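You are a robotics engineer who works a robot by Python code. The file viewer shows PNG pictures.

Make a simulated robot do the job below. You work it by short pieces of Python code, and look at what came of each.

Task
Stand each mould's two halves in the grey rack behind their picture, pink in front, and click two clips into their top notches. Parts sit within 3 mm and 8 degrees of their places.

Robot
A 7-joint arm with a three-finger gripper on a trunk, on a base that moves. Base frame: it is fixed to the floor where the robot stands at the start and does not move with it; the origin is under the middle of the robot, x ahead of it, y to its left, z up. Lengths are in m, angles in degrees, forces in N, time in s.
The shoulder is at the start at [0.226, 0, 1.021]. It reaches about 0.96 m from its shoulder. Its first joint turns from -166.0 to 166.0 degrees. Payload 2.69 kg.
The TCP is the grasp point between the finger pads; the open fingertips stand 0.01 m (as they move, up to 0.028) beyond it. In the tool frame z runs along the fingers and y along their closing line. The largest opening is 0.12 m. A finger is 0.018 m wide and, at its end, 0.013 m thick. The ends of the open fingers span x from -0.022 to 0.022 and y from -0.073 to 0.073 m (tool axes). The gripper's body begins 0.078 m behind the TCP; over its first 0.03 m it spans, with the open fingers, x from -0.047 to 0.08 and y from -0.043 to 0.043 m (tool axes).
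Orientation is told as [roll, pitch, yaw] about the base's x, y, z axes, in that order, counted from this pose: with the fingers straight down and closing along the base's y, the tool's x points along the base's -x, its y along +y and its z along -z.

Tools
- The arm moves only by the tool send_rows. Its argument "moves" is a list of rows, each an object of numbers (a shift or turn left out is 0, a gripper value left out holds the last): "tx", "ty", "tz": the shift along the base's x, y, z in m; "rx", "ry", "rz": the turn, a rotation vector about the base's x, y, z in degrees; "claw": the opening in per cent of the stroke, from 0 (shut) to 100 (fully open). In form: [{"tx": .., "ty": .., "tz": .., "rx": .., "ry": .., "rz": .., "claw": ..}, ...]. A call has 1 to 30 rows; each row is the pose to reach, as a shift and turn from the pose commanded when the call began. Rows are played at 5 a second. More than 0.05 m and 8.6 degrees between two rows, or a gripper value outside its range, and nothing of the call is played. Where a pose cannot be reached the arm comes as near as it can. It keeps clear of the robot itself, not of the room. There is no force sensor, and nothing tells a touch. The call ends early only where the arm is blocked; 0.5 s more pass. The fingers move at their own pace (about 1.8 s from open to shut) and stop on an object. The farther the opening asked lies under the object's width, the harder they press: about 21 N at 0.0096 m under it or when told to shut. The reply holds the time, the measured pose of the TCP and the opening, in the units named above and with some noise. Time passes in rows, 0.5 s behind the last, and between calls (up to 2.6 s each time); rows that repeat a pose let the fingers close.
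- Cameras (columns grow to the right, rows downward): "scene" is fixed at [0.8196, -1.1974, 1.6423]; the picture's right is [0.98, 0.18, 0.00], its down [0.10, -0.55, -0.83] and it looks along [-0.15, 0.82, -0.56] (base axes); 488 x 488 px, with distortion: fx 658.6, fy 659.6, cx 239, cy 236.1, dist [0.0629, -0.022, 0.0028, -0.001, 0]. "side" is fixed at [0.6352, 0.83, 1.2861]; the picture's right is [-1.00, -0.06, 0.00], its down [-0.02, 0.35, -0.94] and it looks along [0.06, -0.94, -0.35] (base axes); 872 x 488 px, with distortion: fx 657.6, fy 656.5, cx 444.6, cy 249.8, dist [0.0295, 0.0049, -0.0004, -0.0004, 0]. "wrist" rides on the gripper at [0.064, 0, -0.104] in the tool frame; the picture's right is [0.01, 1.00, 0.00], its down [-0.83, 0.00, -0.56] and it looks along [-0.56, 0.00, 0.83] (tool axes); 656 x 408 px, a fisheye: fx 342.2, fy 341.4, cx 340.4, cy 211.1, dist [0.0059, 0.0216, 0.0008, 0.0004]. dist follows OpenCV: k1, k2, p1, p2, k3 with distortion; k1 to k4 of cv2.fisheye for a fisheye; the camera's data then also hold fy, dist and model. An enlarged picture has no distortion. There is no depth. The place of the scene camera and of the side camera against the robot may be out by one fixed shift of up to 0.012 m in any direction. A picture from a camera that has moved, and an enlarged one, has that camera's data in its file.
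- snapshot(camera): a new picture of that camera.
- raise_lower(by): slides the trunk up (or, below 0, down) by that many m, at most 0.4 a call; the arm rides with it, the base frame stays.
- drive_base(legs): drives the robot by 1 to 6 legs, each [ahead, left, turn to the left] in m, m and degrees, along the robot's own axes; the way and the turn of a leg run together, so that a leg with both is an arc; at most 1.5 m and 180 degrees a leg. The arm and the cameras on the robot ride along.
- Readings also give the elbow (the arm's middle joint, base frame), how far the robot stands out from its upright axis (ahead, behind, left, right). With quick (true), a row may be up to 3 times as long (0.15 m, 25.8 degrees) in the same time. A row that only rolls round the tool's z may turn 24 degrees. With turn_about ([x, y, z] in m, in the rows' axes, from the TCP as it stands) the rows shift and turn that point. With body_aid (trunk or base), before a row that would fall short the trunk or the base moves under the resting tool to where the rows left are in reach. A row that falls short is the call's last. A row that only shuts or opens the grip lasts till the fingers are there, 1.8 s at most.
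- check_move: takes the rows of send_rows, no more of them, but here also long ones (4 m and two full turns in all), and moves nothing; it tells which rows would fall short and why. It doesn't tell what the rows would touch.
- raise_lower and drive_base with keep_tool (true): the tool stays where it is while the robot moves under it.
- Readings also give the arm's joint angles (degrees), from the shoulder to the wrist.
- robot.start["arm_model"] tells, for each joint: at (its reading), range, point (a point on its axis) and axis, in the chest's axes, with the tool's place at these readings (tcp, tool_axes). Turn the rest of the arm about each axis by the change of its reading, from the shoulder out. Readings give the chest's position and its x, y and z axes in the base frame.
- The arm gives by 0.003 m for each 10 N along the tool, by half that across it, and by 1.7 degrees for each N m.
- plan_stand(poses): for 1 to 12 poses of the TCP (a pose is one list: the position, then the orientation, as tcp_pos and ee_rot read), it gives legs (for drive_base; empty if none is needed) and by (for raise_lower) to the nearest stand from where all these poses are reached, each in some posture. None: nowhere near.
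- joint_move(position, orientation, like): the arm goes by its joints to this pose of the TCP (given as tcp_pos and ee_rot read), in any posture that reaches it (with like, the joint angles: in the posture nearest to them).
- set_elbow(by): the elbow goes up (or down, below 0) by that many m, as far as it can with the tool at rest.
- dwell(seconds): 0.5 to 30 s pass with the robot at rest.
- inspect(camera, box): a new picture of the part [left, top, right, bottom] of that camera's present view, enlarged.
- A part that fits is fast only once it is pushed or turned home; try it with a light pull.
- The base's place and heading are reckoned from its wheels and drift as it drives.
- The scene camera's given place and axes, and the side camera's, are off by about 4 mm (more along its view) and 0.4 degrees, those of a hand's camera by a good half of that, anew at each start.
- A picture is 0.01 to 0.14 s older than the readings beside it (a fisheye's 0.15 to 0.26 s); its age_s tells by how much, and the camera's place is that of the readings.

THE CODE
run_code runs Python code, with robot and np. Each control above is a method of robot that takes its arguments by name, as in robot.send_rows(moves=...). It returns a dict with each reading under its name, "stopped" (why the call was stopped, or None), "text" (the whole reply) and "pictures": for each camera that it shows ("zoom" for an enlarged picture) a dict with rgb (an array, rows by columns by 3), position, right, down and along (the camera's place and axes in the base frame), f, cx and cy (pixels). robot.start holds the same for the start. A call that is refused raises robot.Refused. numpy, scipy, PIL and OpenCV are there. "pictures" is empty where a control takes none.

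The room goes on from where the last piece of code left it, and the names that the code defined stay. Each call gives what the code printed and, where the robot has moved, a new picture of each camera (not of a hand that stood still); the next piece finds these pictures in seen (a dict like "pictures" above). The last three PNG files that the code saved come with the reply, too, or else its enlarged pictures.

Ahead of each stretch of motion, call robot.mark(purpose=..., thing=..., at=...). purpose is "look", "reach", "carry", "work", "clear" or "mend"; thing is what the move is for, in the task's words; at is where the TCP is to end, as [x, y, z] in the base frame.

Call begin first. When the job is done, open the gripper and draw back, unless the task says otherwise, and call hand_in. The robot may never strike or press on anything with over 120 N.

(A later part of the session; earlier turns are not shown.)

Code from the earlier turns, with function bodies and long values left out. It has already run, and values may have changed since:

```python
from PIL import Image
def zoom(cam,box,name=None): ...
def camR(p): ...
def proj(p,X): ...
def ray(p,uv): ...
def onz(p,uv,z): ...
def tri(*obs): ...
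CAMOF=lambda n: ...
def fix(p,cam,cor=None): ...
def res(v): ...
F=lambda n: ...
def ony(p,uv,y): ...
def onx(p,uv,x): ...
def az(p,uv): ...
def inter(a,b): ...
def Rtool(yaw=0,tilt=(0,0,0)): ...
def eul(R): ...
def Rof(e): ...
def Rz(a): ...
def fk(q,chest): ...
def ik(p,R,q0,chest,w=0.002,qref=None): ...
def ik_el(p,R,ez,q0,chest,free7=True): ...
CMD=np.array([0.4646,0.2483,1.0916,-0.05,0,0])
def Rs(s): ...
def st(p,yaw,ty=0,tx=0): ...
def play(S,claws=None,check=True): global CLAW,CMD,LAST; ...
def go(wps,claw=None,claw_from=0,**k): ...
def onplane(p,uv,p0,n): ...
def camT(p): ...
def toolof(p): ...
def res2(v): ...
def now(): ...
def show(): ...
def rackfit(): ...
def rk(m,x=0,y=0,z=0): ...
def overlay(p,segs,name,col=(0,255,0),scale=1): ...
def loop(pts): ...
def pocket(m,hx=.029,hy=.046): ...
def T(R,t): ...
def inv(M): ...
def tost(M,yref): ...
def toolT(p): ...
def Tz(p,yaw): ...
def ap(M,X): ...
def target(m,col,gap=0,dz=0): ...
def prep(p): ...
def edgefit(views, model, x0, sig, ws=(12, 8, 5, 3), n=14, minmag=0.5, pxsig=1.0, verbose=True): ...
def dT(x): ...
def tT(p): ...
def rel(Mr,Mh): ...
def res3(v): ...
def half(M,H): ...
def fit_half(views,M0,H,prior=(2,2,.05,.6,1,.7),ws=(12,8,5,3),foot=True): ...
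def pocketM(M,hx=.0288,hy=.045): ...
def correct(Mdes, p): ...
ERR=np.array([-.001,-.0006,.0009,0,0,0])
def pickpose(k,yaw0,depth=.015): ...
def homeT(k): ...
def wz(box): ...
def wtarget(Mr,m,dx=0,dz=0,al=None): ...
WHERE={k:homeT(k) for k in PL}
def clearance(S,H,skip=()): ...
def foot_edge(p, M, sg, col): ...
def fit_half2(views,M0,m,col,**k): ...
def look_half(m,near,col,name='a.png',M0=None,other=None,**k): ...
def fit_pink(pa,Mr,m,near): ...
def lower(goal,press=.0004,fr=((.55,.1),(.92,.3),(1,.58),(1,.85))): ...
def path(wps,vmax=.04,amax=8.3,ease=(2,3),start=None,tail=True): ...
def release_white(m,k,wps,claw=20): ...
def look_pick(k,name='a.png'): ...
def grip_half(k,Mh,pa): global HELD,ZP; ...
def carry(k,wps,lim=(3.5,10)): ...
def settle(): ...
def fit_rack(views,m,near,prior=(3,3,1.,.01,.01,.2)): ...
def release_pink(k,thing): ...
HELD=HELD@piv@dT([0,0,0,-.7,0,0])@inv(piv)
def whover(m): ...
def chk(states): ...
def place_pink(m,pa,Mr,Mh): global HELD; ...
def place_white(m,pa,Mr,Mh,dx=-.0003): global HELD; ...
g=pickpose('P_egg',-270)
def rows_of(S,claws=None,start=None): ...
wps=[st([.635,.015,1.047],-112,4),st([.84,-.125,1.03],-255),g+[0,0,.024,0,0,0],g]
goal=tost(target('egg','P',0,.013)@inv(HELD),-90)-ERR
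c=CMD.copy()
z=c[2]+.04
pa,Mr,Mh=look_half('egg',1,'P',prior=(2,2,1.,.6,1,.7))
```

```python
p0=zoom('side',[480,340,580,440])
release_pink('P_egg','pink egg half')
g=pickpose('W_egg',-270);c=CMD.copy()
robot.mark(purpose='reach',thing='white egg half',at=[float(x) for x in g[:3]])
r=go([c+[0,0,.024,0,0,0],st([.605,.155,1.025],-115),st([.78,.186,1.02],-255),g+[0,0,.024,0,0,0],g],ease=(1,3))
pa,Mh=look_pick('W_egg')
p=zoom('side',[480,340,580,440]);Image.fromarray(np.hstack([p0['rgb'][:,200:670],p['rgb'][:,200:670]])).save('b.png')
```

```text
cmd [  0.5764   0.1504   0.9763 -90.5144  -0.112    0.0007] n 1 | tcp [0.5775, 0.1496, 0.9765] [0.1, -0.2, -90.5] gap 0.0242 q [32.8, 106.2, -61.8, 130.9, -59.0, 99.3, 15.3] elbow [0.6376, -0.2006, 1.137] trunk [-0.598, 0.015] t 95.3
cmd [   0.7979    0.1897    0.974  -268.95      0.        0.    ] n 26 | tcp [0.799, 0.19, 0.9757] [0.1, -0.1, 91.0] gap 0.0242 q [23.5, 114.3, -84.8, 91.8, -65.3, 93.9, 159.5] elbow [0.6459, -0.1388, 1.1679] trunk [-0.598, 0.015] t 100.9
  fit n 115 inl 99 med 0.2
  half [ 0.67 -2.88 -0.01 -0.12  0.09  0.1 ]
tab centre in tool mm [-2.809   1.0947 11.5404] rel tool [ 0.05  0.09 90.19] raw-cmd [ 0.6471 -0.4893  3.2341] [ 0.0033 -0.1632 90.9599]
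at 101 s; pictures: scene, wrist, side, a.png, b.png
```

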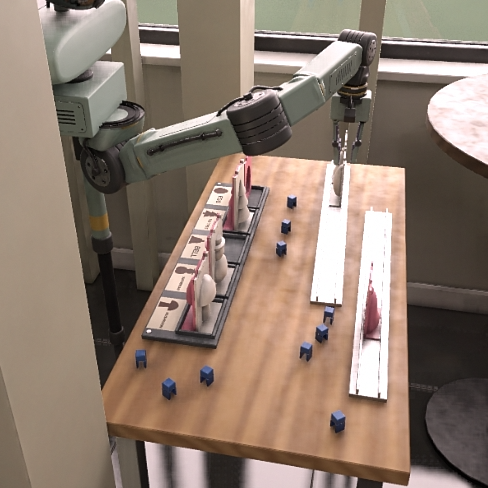

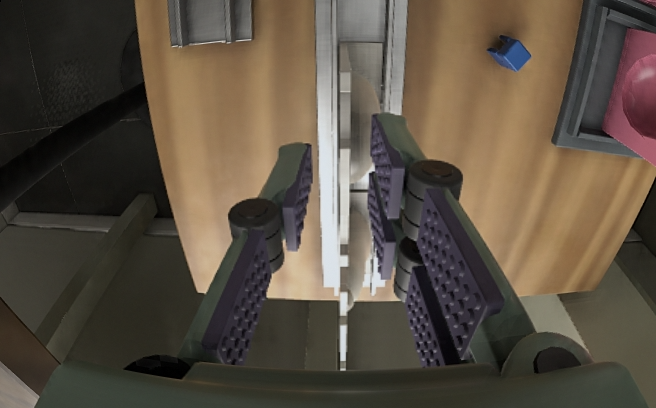

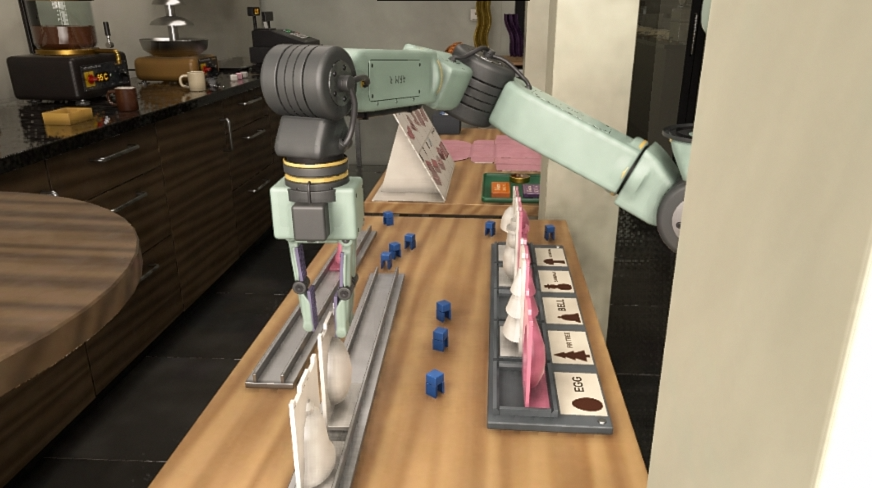

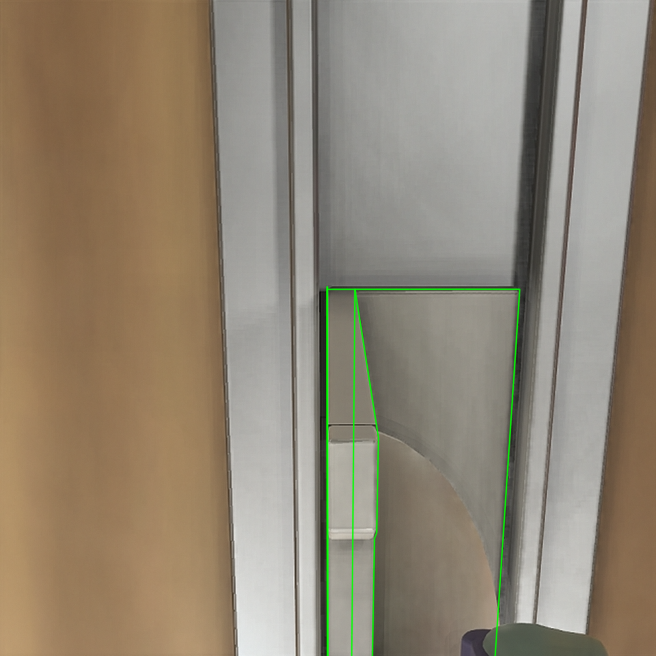

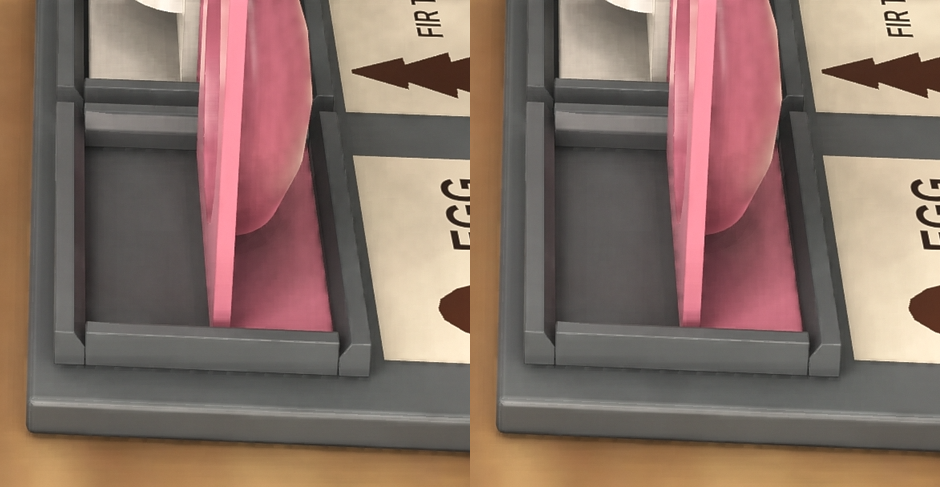

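```python
robot.mark(purpose='carry',thing='white egg half',at=[0.598,0.148,0.979])
grip_half('W_egg',Mh,pa)
goal=whover('egg');c=CMD.copy();z=c[2]+.04;print(goal)
r=carry('W_egg',[c+[0,0,.022,0,0,0],st([.78,.184,z],-258),st([.725,.168,z],-198),st([.675,.155,z],-135,2),st([.627,goal[1],z-.008],-97,goal[4]*.9),goal])
settle()
pa,Mr,Mh,Mp=look_half('egg',1,'W',prior=(2,2,1.,.6,1,.7))
```

```text
cmd [   0.7969    0.1897    0.974  -268.95      0.        0.    ] n 2 | tcp [0.7984, 0.1884, 0.9756] [0.1, -0.1, 91.0] gap 0.0037 q [23.6, 114.4, -84.8, 92.0, -65.3, 93.9, 159.6] elbow [0.6459, -0.1388, 1.1679] trunk [-0.598, 0.015] t 101.9
held [ -2.809   -2.     124.9415] 1.0
[  0.6048   0.1502   0.9919 -90.8512   8.2918   0.1232]
26 [(4.4, 'P_egg'), (16.0, 'k1'), (22.6, 'W_bell'), (23.4, 'W_fir')]
cmd [  0.6048   0.1502   0.9919 -90.8512   8.2918   0.1232] n 26 | tcp [0.6048, 0.1496, 0.9914] [-8.4, 0.0, -90.9] gap 0.0037 q [33.9, 107.5, -65.1, 121.6, -53.2, 99.8, 6.7] elbow [0.6332, -0.201, 1.1419] trunk [-0.598, 0.015] t 107.6
  fit n 143 inl 143 med 0.23
  rack [-1.04  0.04  0.02  0.    0.   -0.07]
  foot edge 0.25 70.2
  fit n 124 inl 120 med 0.24
  half [-0.48 -0.05 -0.85 -0.03 -0.05 -0.17]
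half in pocket frame [ 4.84  0.13 16.32  0.05  8.36 -0.25] raw-cmd [-0.2771 -0.5326  1.2386]
  fit n 60 inl 59 med 0.25
pink in pocket frame [  -0.33   -0.01    0.     -0.05   -0.24 -179.98]
at 108 s; pictures: scene, wrist, side, a.png
```

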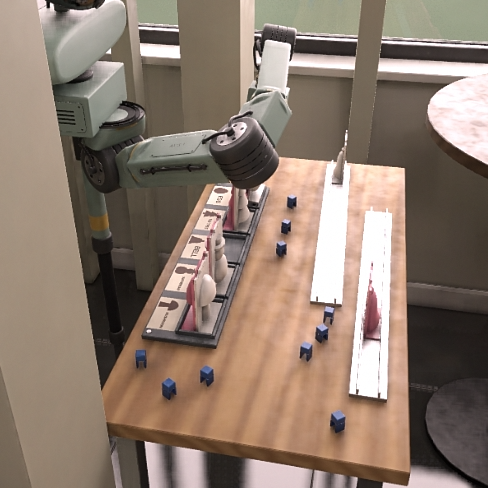

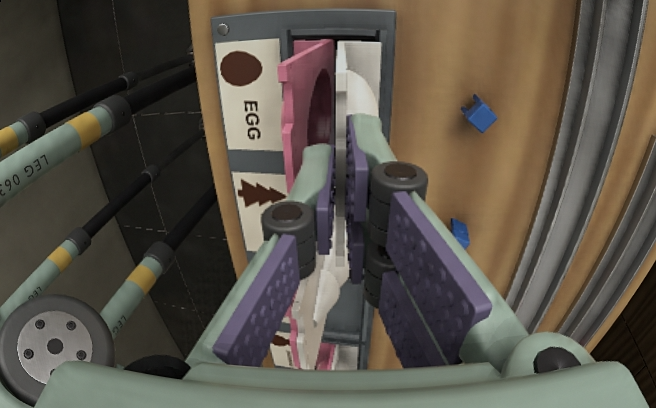

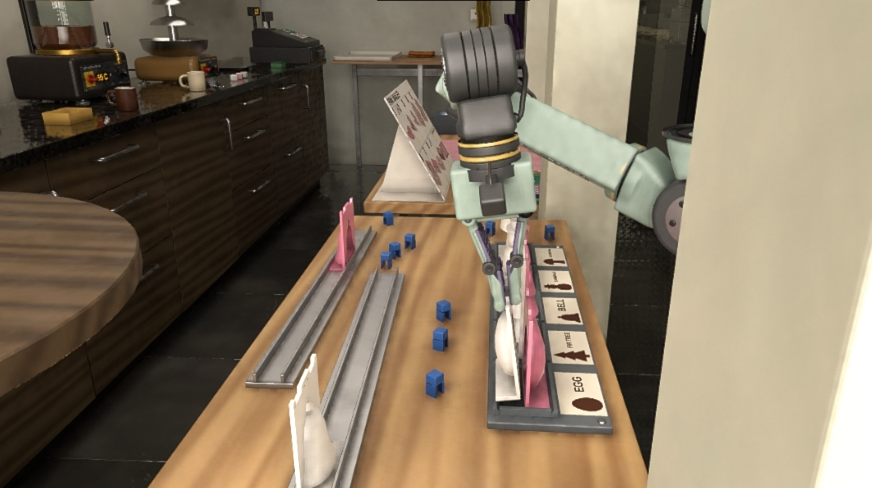

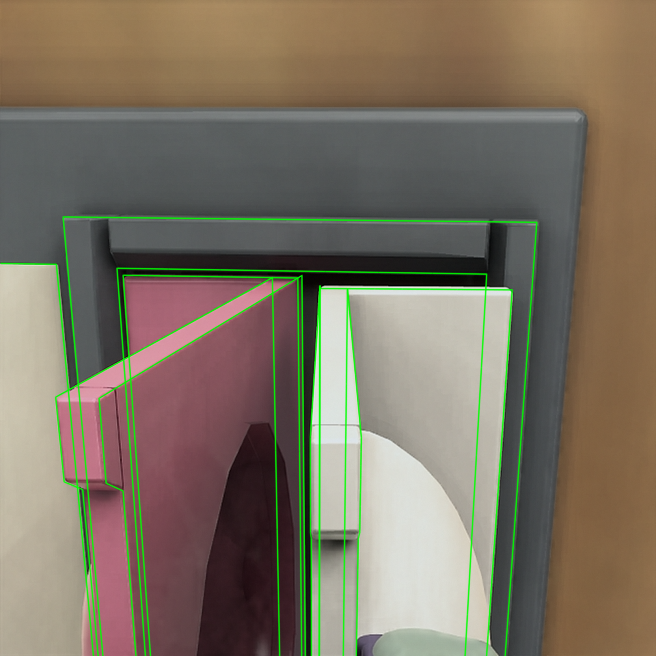

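```python
Mh=Mh@Tz([0,0,.0008],0)
place_white('egg',pa,Mr,Mh,dx=-.0005)
pa,Mr,Mh,Mp=look_half('egg',1,'W',prior=(2,2,1.,.6,1,.7))
p=zoom('side',[470,290,580,430]);Image.fromarray(p['rgb']).save('b.png')
```

```text
d [-0.0052  0.     -0.0131  0.251  -0.0663 -0.0374]
cmd [  0.5995   0.1502   0.9784 -90.6003   8.2255   0.0858] n 6 | tcp [0.5991, 0.1493, 0.9805] [-8.4, -0.1, -90.5] gap 0.0037 q [33.9, 106.7, -66.1, 123.3, -54.3, 98.7, 7.1] elbow [0.6336, -0.2013, 1.1355] trunk [-0.598, 0.015] t 109.5
  fit n 144 inl 143 med 0.26
  rack [-1.71  0.15 -0.93  0.    0.   -0.02]
  foot edge 0.2 42.3
  fit n 125 inl 122 med 0.21
  half [-0.01  0.01 -0.83 -0.1   0.03  0.01]
half in pocket frame [ 0.28 -0.46  3.89 -0.04  8.38  0.27] raw-cmd [-0.2056 -0.7183  1.7557]
  fit n 52 inl 50 med 0.24
pink in pocket frame [ -0.48   0.    -0.     0.04  -0.22 179.99]
at 109 s; pictures: scene, wrist, side, a.png, b.png
```

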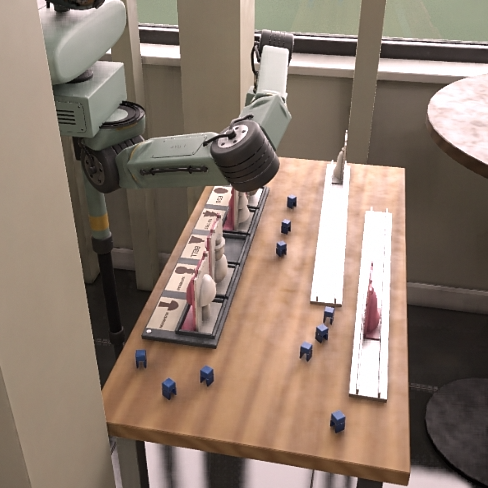

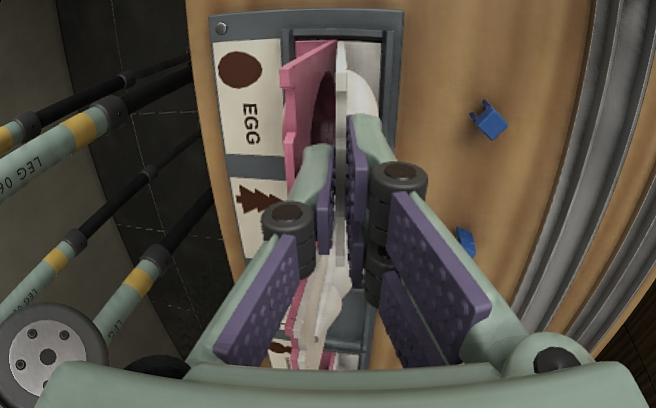

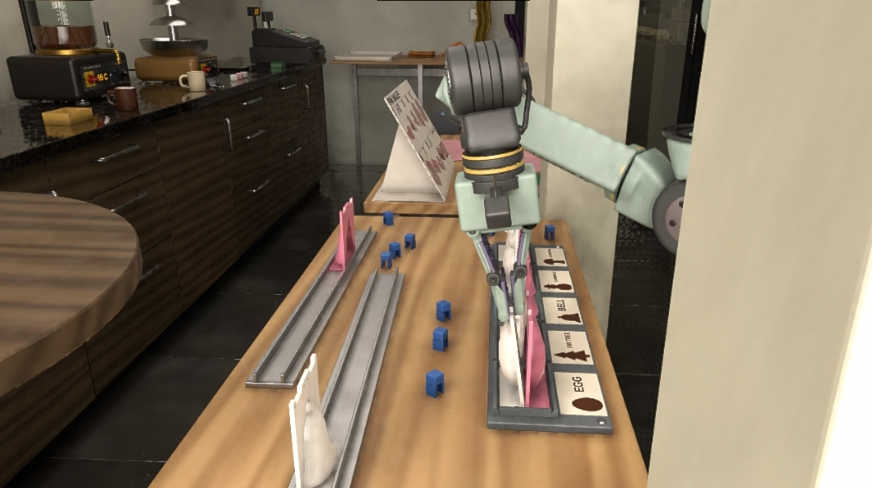

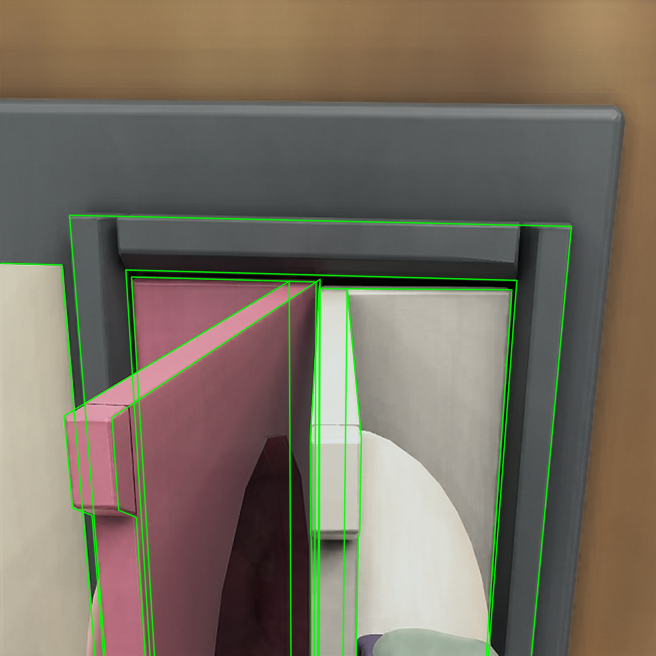

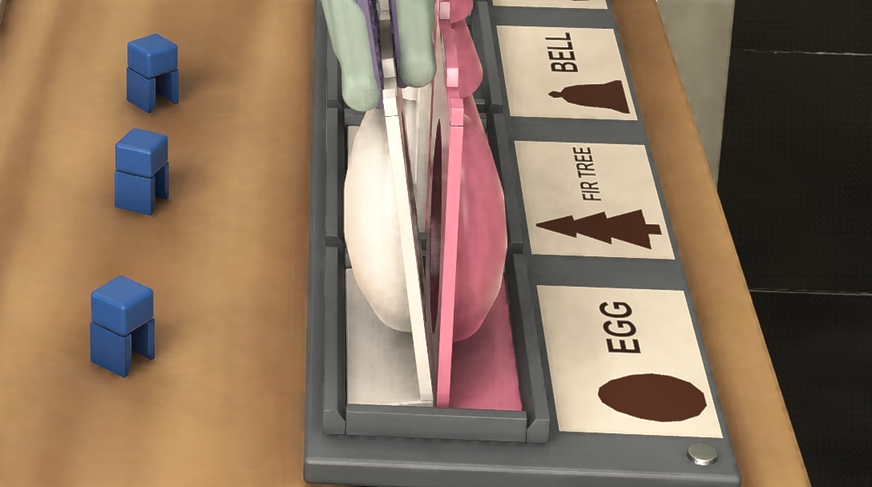

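```python
g=pickpose('P_bell',-90);c=CMD.copy()
robot.mark(purpose='clear',thing='white egg half',at=[float(x) for x in c[:3]+[0,0,.03]])
r=release_white('egg','pink bell half',[st([.65,.115,1.025],-91,4),st([.845,-.215,1.02],-91),g+[0,0,.026,0,0,0],g])
WHERE['W_egg']=target('egg','W')
pa,Mh=look_pick('P_bell')
p=zoom('side',[470,290,580,430]);Image.fromarray(p['rgb']).save('b.png')
```

```text
cmd [  0.602    0.1502   1.0064 -90.6003   8.2255   0.0858] n 5 | tcp [0.6021, 0.1507, 1.0083] [-8.4, -0.1, -90.4] gap 0.008 q [33.6, 108.6, -63.4, 120.4, -51.5, 101.1, 6.6] elbow [0.6317, -0.2013, 1.1505] trunk [-0.598, 0.015] t 110.8
cmd [  0.8678  -0.256    0.9679 -91.12     0.       0.    ] n 17 | tcp [0.8702, -0.2569, 0.9695] [0.0, -0.3, -90.8] gap 0.0237 q [62.2, 104.2, -79.4, 77.5, -78.3, 103.3, -71.1] elbow [0.5279, -0.3322, 1.1162] trunk [-0.598, 0.015] t 114.5
  fit n 106 inl 101 med 0.49
  half [-0.74 -0.24  0.    0.1   0.03 -0.1 ]
tab centre in tool mm [-0.1998 -1.1554 11.1757] rel tool [ 0.35 -0.01 89.56] raw-cmd [ 0.7254 -0.6284  0.3734] [ -0.0488  -0.2456 -90.7787]
at 115 s; pictures: scene, wrist, side, a.png, b.png
```

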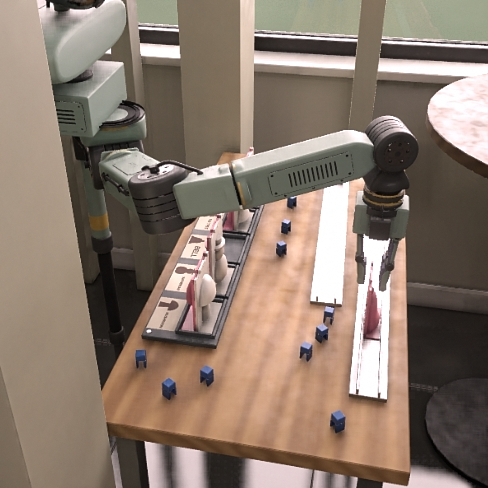

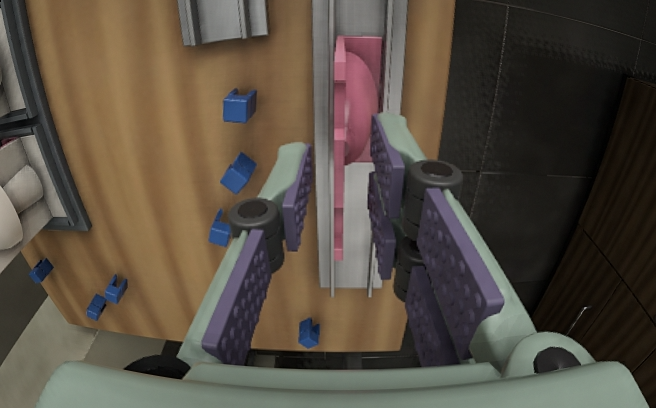

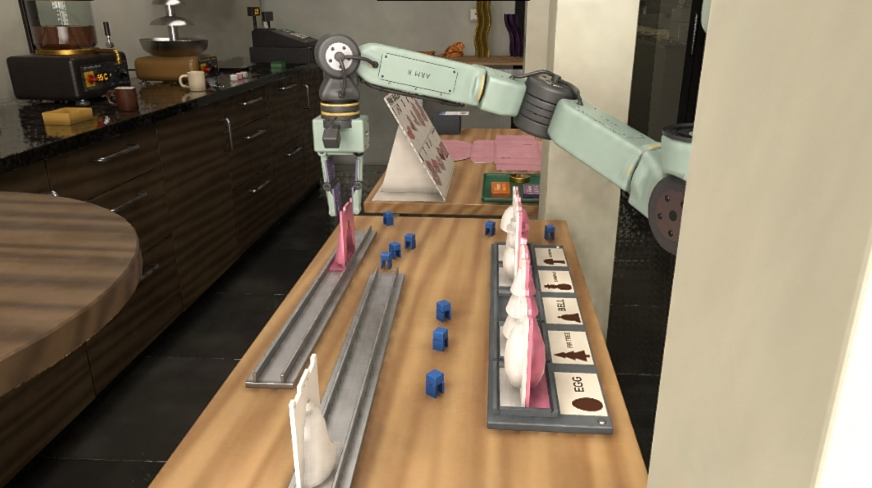

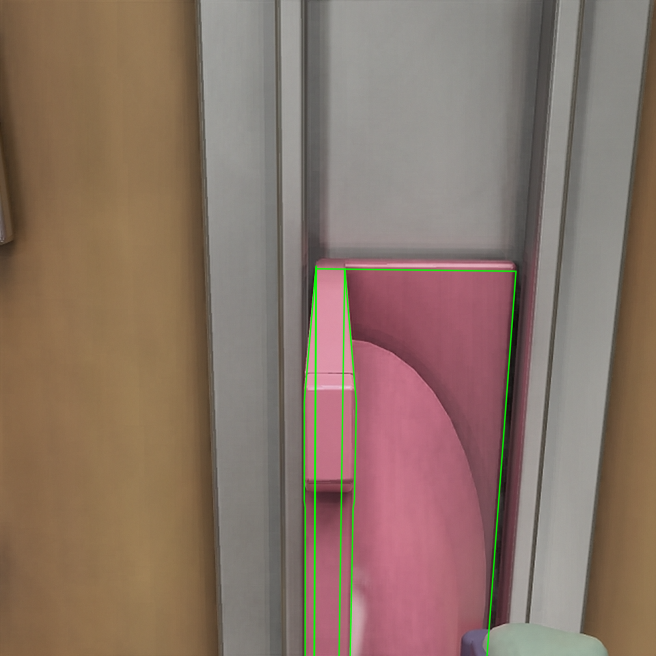

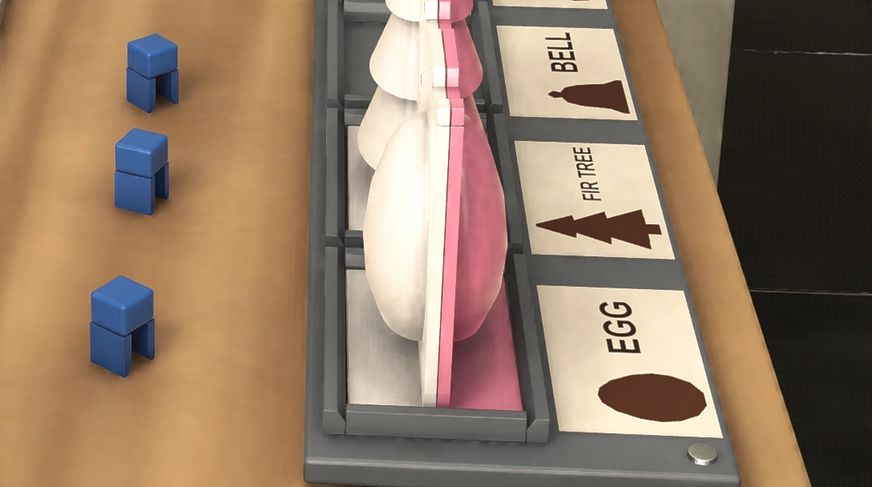

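```python
WZ={}
WZ['a']=wz([195,80,285,250]);WZ['b']=wz([20,250,140,330]);WZ['c']=wz([270,300,350,360])
robot.mark(purpose='carry',thing='pink bell half',at=[0.574,-0.076,0.97])
grip_half('P_bell',Mh,pa)
goal=tost(target('bell','P',0,.013)@inv(HELD),-270)-ERR;c=CMD.copy();z=c[2]+.04;print(goal)
r=carry('P_bell',[c+[0,0,.022,0,0,0],st([.85,-.245,z],-100),st([.76,-.16,z],-170),st([.67,-.09,z],-242),st([.605,goal[1],z-.004],-268),goal],(10,10))
settle()
pa,Mr,Mh=look_half('bell',-1,'P',prior=(2,2,1.,.6,1,.7))
```

```text
cmd [  0.8668  -0.256    0.9679 -91.12     0.       0.    ] n 2 | tcp [0.8689, -0.2568, 0.9701] [0.0, -0.3, -90.8] gap 0.0043 q [62.4, 104.3, -79.3, 77.7, -78.2, 103.3, -71.1] elbow [0.526, -0.3345, 1.1172] trunk [-0.598, 0.015] t 115.4
held [ -0.1998  -2.     118.8073] 1.0
[   0.575    -0.076     0.9834 -270.8512    0.        0.    ]
26 [(19.2, 'W_snow'), (20.0, 'k4'), (21.6, 'k3'), (22.4, 'P_snow')]
cmd [   0.575    -0.076     0.9834 -270.8512    0.        0.    ] n 26 | tcp [0.5744, -0.0758, 0.9831] [0.1, 0.0, 89.3] gap 0.0043 q [88.7, 110.1, -54.2, 140.0, -49.8, 95.2, 150.6] elbow [0.3731, -0.3714, 1.1637] trunk [-0.598, 0.015] t 120.8
  fit n 212 inl 212 med 0.25
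  rack [ 1.49 -0.58 -0.21 -0.    0.   -0.06]
  foot edge 1.45 9.7
  fit n 125 inl 120 med 0.31
  half [-0.47  0.12 -0.18 -0.02  0.16 -0.12]
half in pocket frame [ -1.08  -0.28  12.96   0.64  -0.01 179.95] raw-cmd [-0.9604  0.6247  0.6383]
at 121 s; pictures: scene, wrist, side, a.png
```

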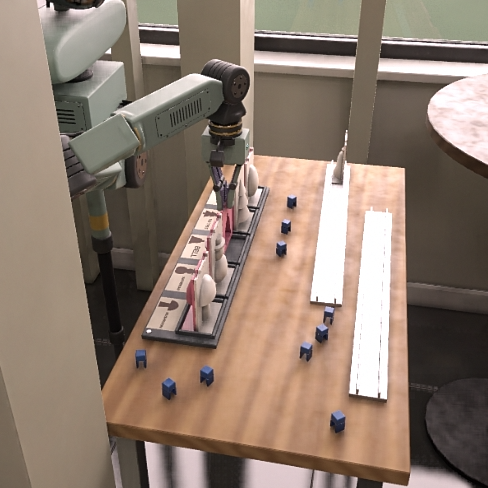

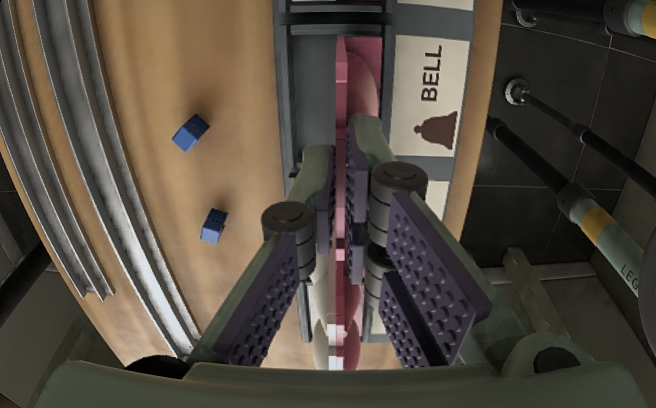

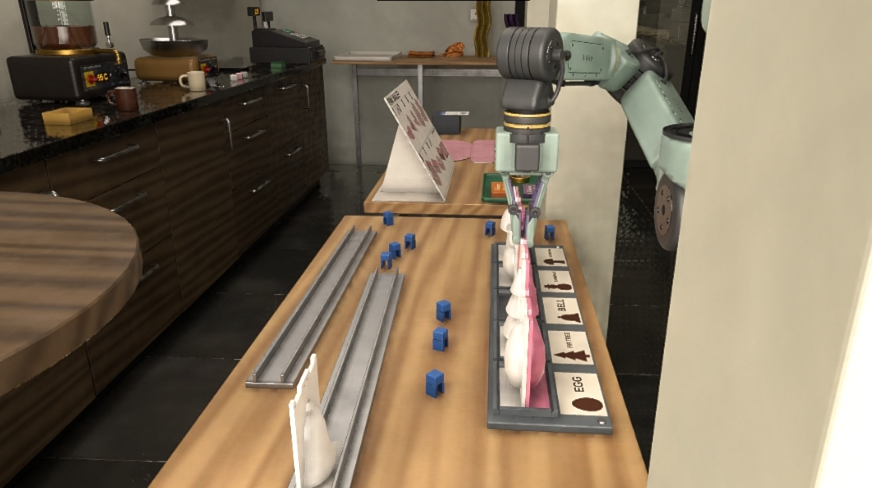

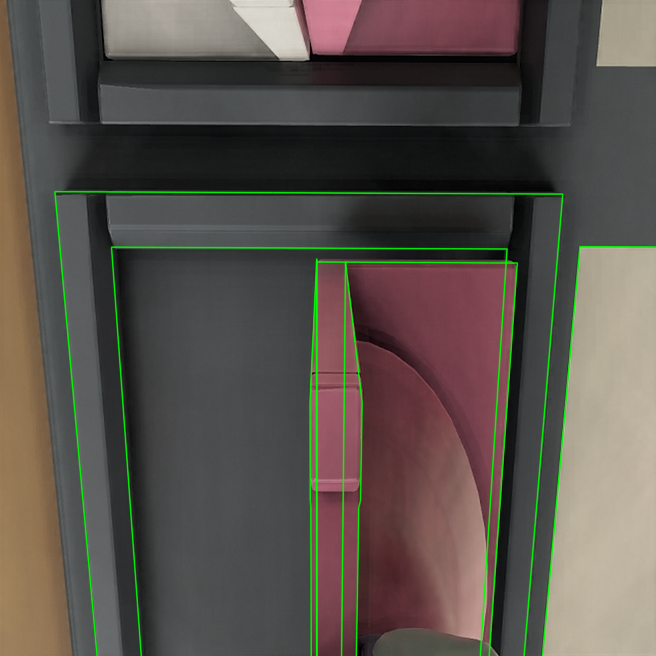

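```python
place_pink('bell',pa,Mr,Mh)
pa,Mr,Mh=look_half('bell',-1,'P',prior=(2,2,1.,.6,1,.7))
```

```text
d [ 0.0007 -0.0002 -0.013   0.0488 -0.0077  0.2375]
cmd [   0.5757   -0.0762    0.97   -270.8024   -0.0077    0.2375] n 5 | tcp [0.5771, -0.0756, 0.9712] [0.2, -0.1, 89.2] gap 0.0043 q [88.6, 109.6, -56.3, 140.9, -51.5, 93.9, 150.6] elbow [0.374, -0.3727, 1.16] trunk [-0.598, 0.015] t 122.4
  fit n 211 inl 208 med 0.33
  rack [ 0.95 -0.52 -1.79 -0.    0.   -0.01]
  foot edge -0.3 7.6
  fit n 125 inl 111 med 0.45
  half [ 0.   -0.14 -0.47 -0.32  0.03 -0.02]
  foot again 0.6499999999999536
half in pocket frame [  0.43  -0.44   1.18   0.54  -0.02 180.  ] raw-cmd [ 0.3725 -0.1883  2.4743]
at 122 s; pictures: scene, wrist, side, a.png
```

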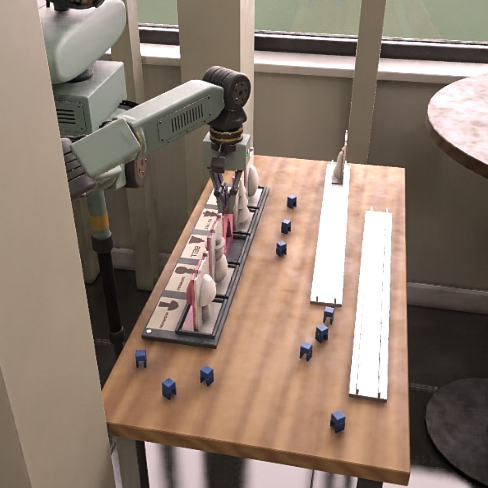

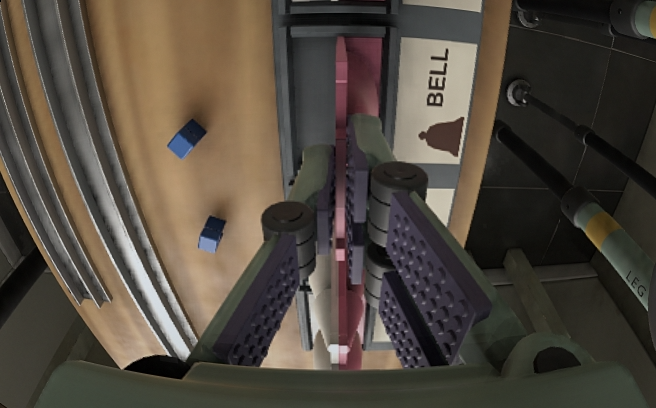

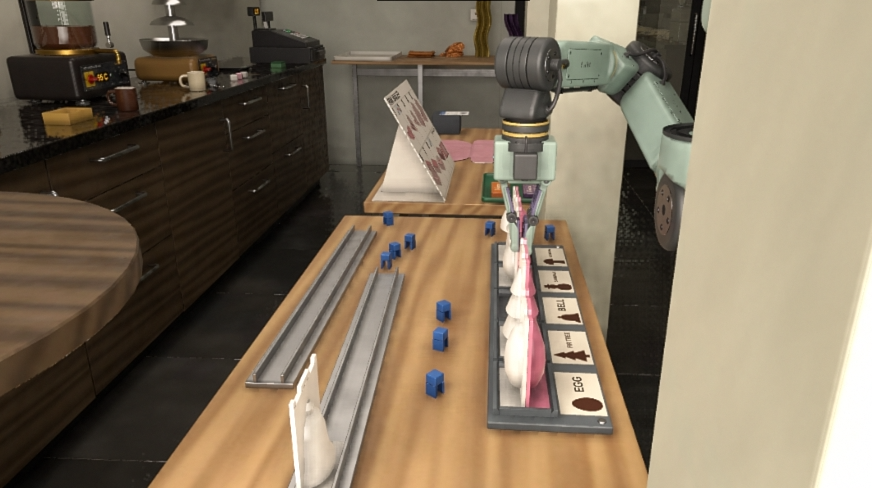

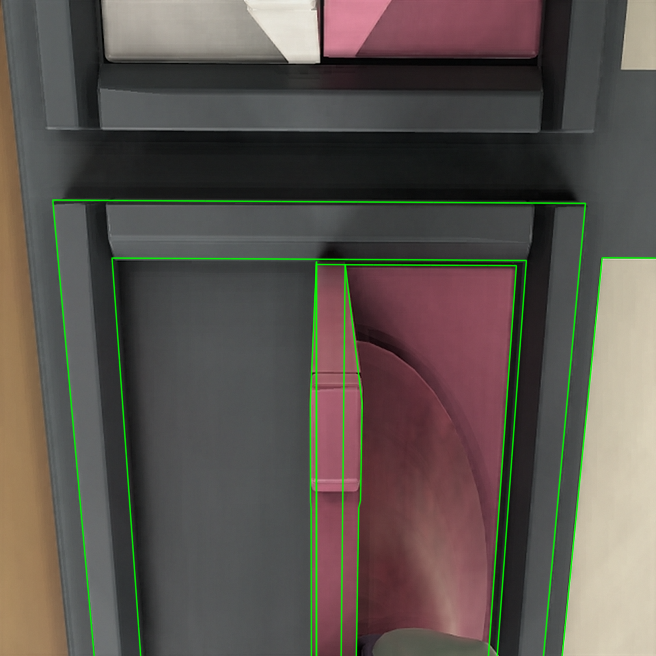

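```python
release_pink('P_bell','pink bell half')
g=pickpose('W_bell',-270);c=CMD.copy()
robot.mark(purpose='reach',thing='white bell half',at=[float(x) for x in g[:3]])
r=go([c+[0,0,.026,0,0,0],st([.635,-.055,1.025],-270),st([.775,.26,1.02],-269),g+[0,0,.026,0,0,0],g],ease=(1,3))
pa,Mh=look_pick('W_bell')
```

```text
cmd [   0.5757   -0.0762    0.97   -270.8024   -0.0077    0.2375] n 1 | tcp [0.5745, -0.077, 0.9693] [0.1, -0.1, 89.3] gap 0.0241 q [88.7, 109.5, -56.4, 141.2, -51.7, 93.7, 150.6] elbow [0.374, -0.3727, 1.16] trunk [-0.598, 0.015] t 123.2
cmd [   0.7956    0.3031    0.9678 -268.95      0.        0.    ] n 17 | tcp [0.7946, 0.3023, 0.9685] [0.0, 0.1, 91.1] gap 0.0241 q [5.1, 113.8, -90.8, 78.6, -66.5, 94.0, 163.2] elbow [0.6676, -0.0347, 1.1655] trunk [-0.598, 0.015] t 127.8
  fit n 117 inl 107 med 0.28
  half [ 0.54 -2.26 -0.02 -0.49  0.14  0.06]
tab centre in tool mm [-2.2348  0.7385 11.213 ] rel tool [-0.66  0.12 90.03] raw-cmd [-0.294  -0.6197  1.039 ] [-0.0167  0.1731 91.0737]
at 128 s; pictures: scene, wrist, side, a.png
```

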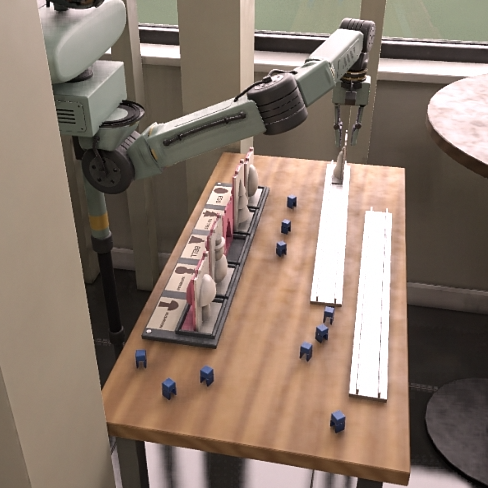

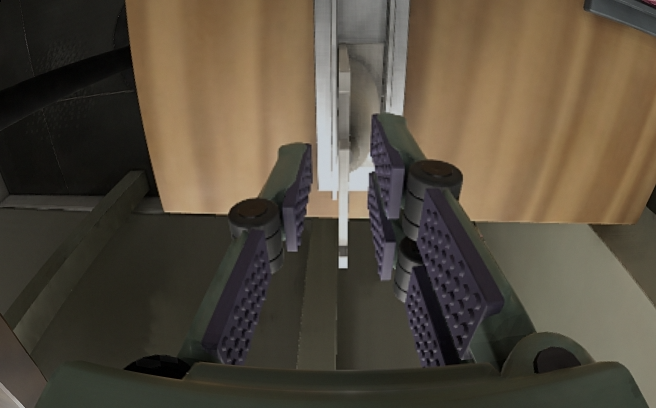

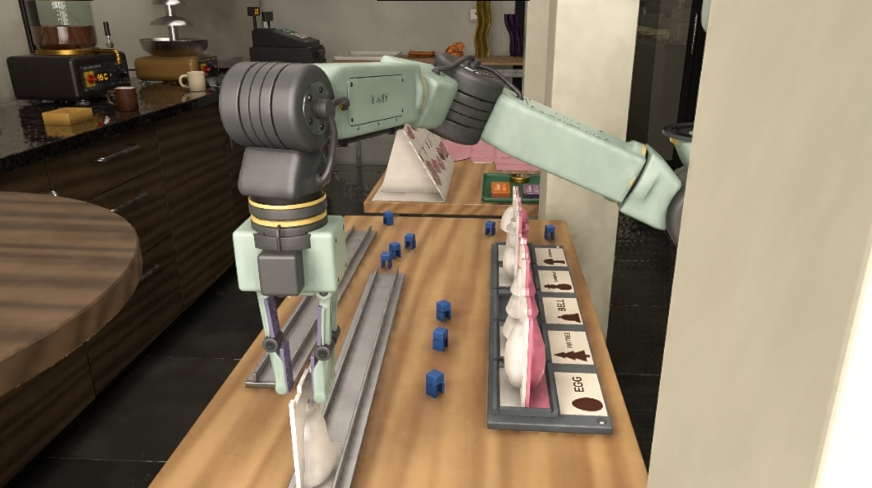

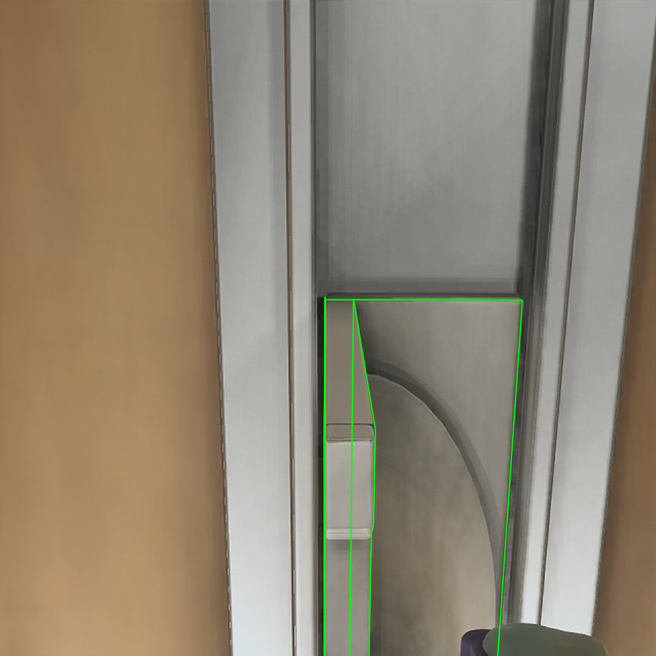

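```python
robot.mark(purpose='carry',thing='white bell half',at=[0.595,-0.076,0.973])
grip_half('W_bell',Mh,pa)
goal=whover('bell');c=CMD.copy();z=c[2]+.042;print(goal)
r=carry('W_bell',[c+[0,0,.022,0,0,0],st([.785,.28,z],-261),st([.725,.11,z],-195),st([.675,-.045,z],-125,3),st([.625,goal[1],z-.009],-95,goal[4]*.9),goal])
settle()
pa,Mr,Mh,Mp=look_half('bell',1,'W',prior=(2,2,1.,.6,1,.7))
```

```text
cmd [   0.7956    0.3031    0.9678 -268.95      0.        0.    ] n 1 | tcp [0.7946, 0.3023, 0.9685] [0.0, 0.1, 91.1] gap 0.004 q [5.1, 113.8, -90.8, 78.6, -66.5, 94.0, 163.2] elbow [0.6676, -0.0347, 1.1655] trunk [-0.598, 0.015] t 128.8
held [ -2.2348  -2.     118.6695] 1.0
[  0.6017  -0.074    0.9858 -90.8512   8.8489   0.1315]
26 [(4.4, 'P_bell'), (16.7, 'k3'), (22.0, 'k1'), (22.1, 'k2')]
cmd [  0.6017  -0.074    0.9858 -90.8512   8.8489   0.1315] n 26 | tcp [0.601, -0.0736, 0.9865] [-9.0, 0.1, -90.5] gap 0.004 q [78.0, 106.9, -60.5, 130.8, -49.6, 103.7, -27.7] elbow [0.4334, -0.3655, 1.1415] trunk [-0.598, 0.015] t 134.3
  fit n 216 inl 216 med 0.25
  rack [ 0.54 -0.1  -1.55  0.    0.   -0.02]
  foot edge -0.8 54.1
  fit n 122 inl 116 med 0.27
  half [-0.5  -0.68 -0.02  0.36 -0.03 -0.18]
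half in pocket frame [ 3.69 -0.96 19.34 -0.08  8.73  0.01] raw-cmd [-0.8127 -1.5627  2.8792]
  fit n 52 inl 50 med 0.54
pink in pocket frame [   0.51   -1.35   -0.     -0.03    0.53 -179.86]
at 135 s; pictures: scene, wrist, side, a.png
```

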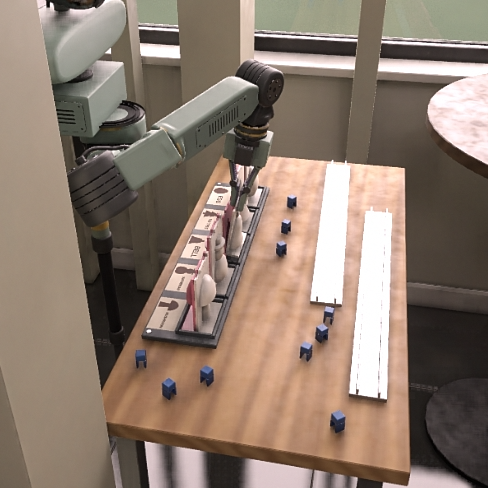

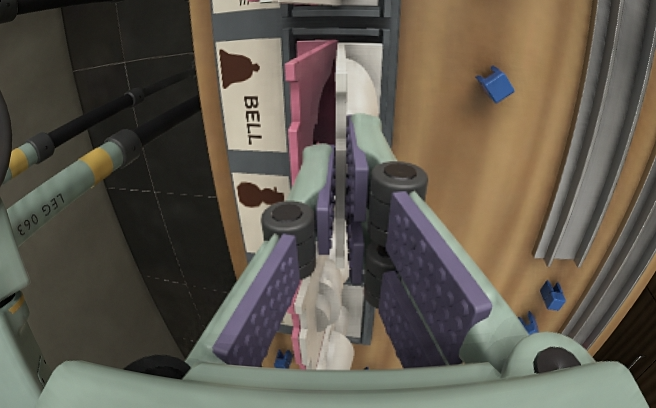

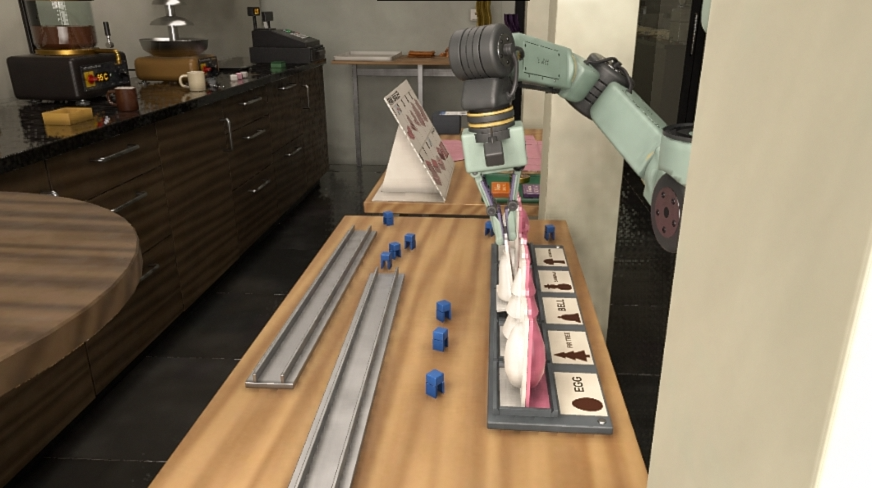

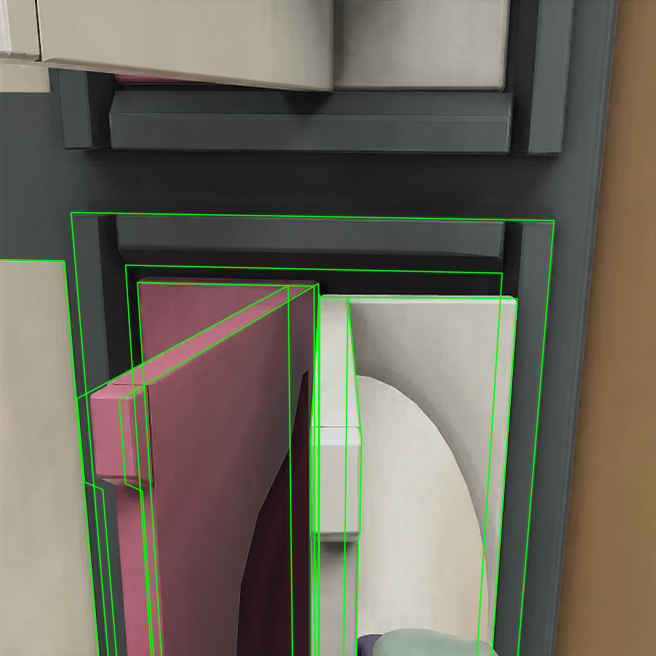

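```python
place_white('bell',pa,Mr@Tz([0,-.0005,0],0),Mh,dx=-.0005)
pa,Mr,Mh,Mp=look_half('bell',1,'W',prior=(2,2,1.,.6,1,.7))
```

```text
d [-0.0035  0.0005 -0.0143 -0.009   0.1213  0.0076]
cmd [  0.5982  -0.0735   0.971  -90.8603   8.9702   0.1391] n 6 | tcp [0.5977, -0.0734, 0.9723] [-8.9, 0.1, -90.6] gap 0.004 q [78.3, 105.9, -61.9, 132.7, -51.1, 102.5, -27.1] elbow [0.436, -0.3671, 1.1354] trunk [-0.598, 0.015] t 136.2
  fit n 214 inl 214 med 0.25
  rack [-0.05  0.21 -2.95  0.    0.    0.03]
  foot edge -0.4 30.0
  fit n 120 inl 113 med 0.27
  half [ 0.01 -0.02 -0.02  0.22  0.02  0.02]
  foot again -0.3500000000000404
half in pocket frame [ 0.47 -0.74  5.87 -0.19  8.81  0.02] raw-cmd [-1.3897 -0.4763  2.3261]
  fit n 50 inl 49 med 0.28
pink in pocket frame [ -0.05  -0.78   0.    -0.21  -0.05 179.86]
at 136 s; pictures: scene, wrist, side, a.png
```

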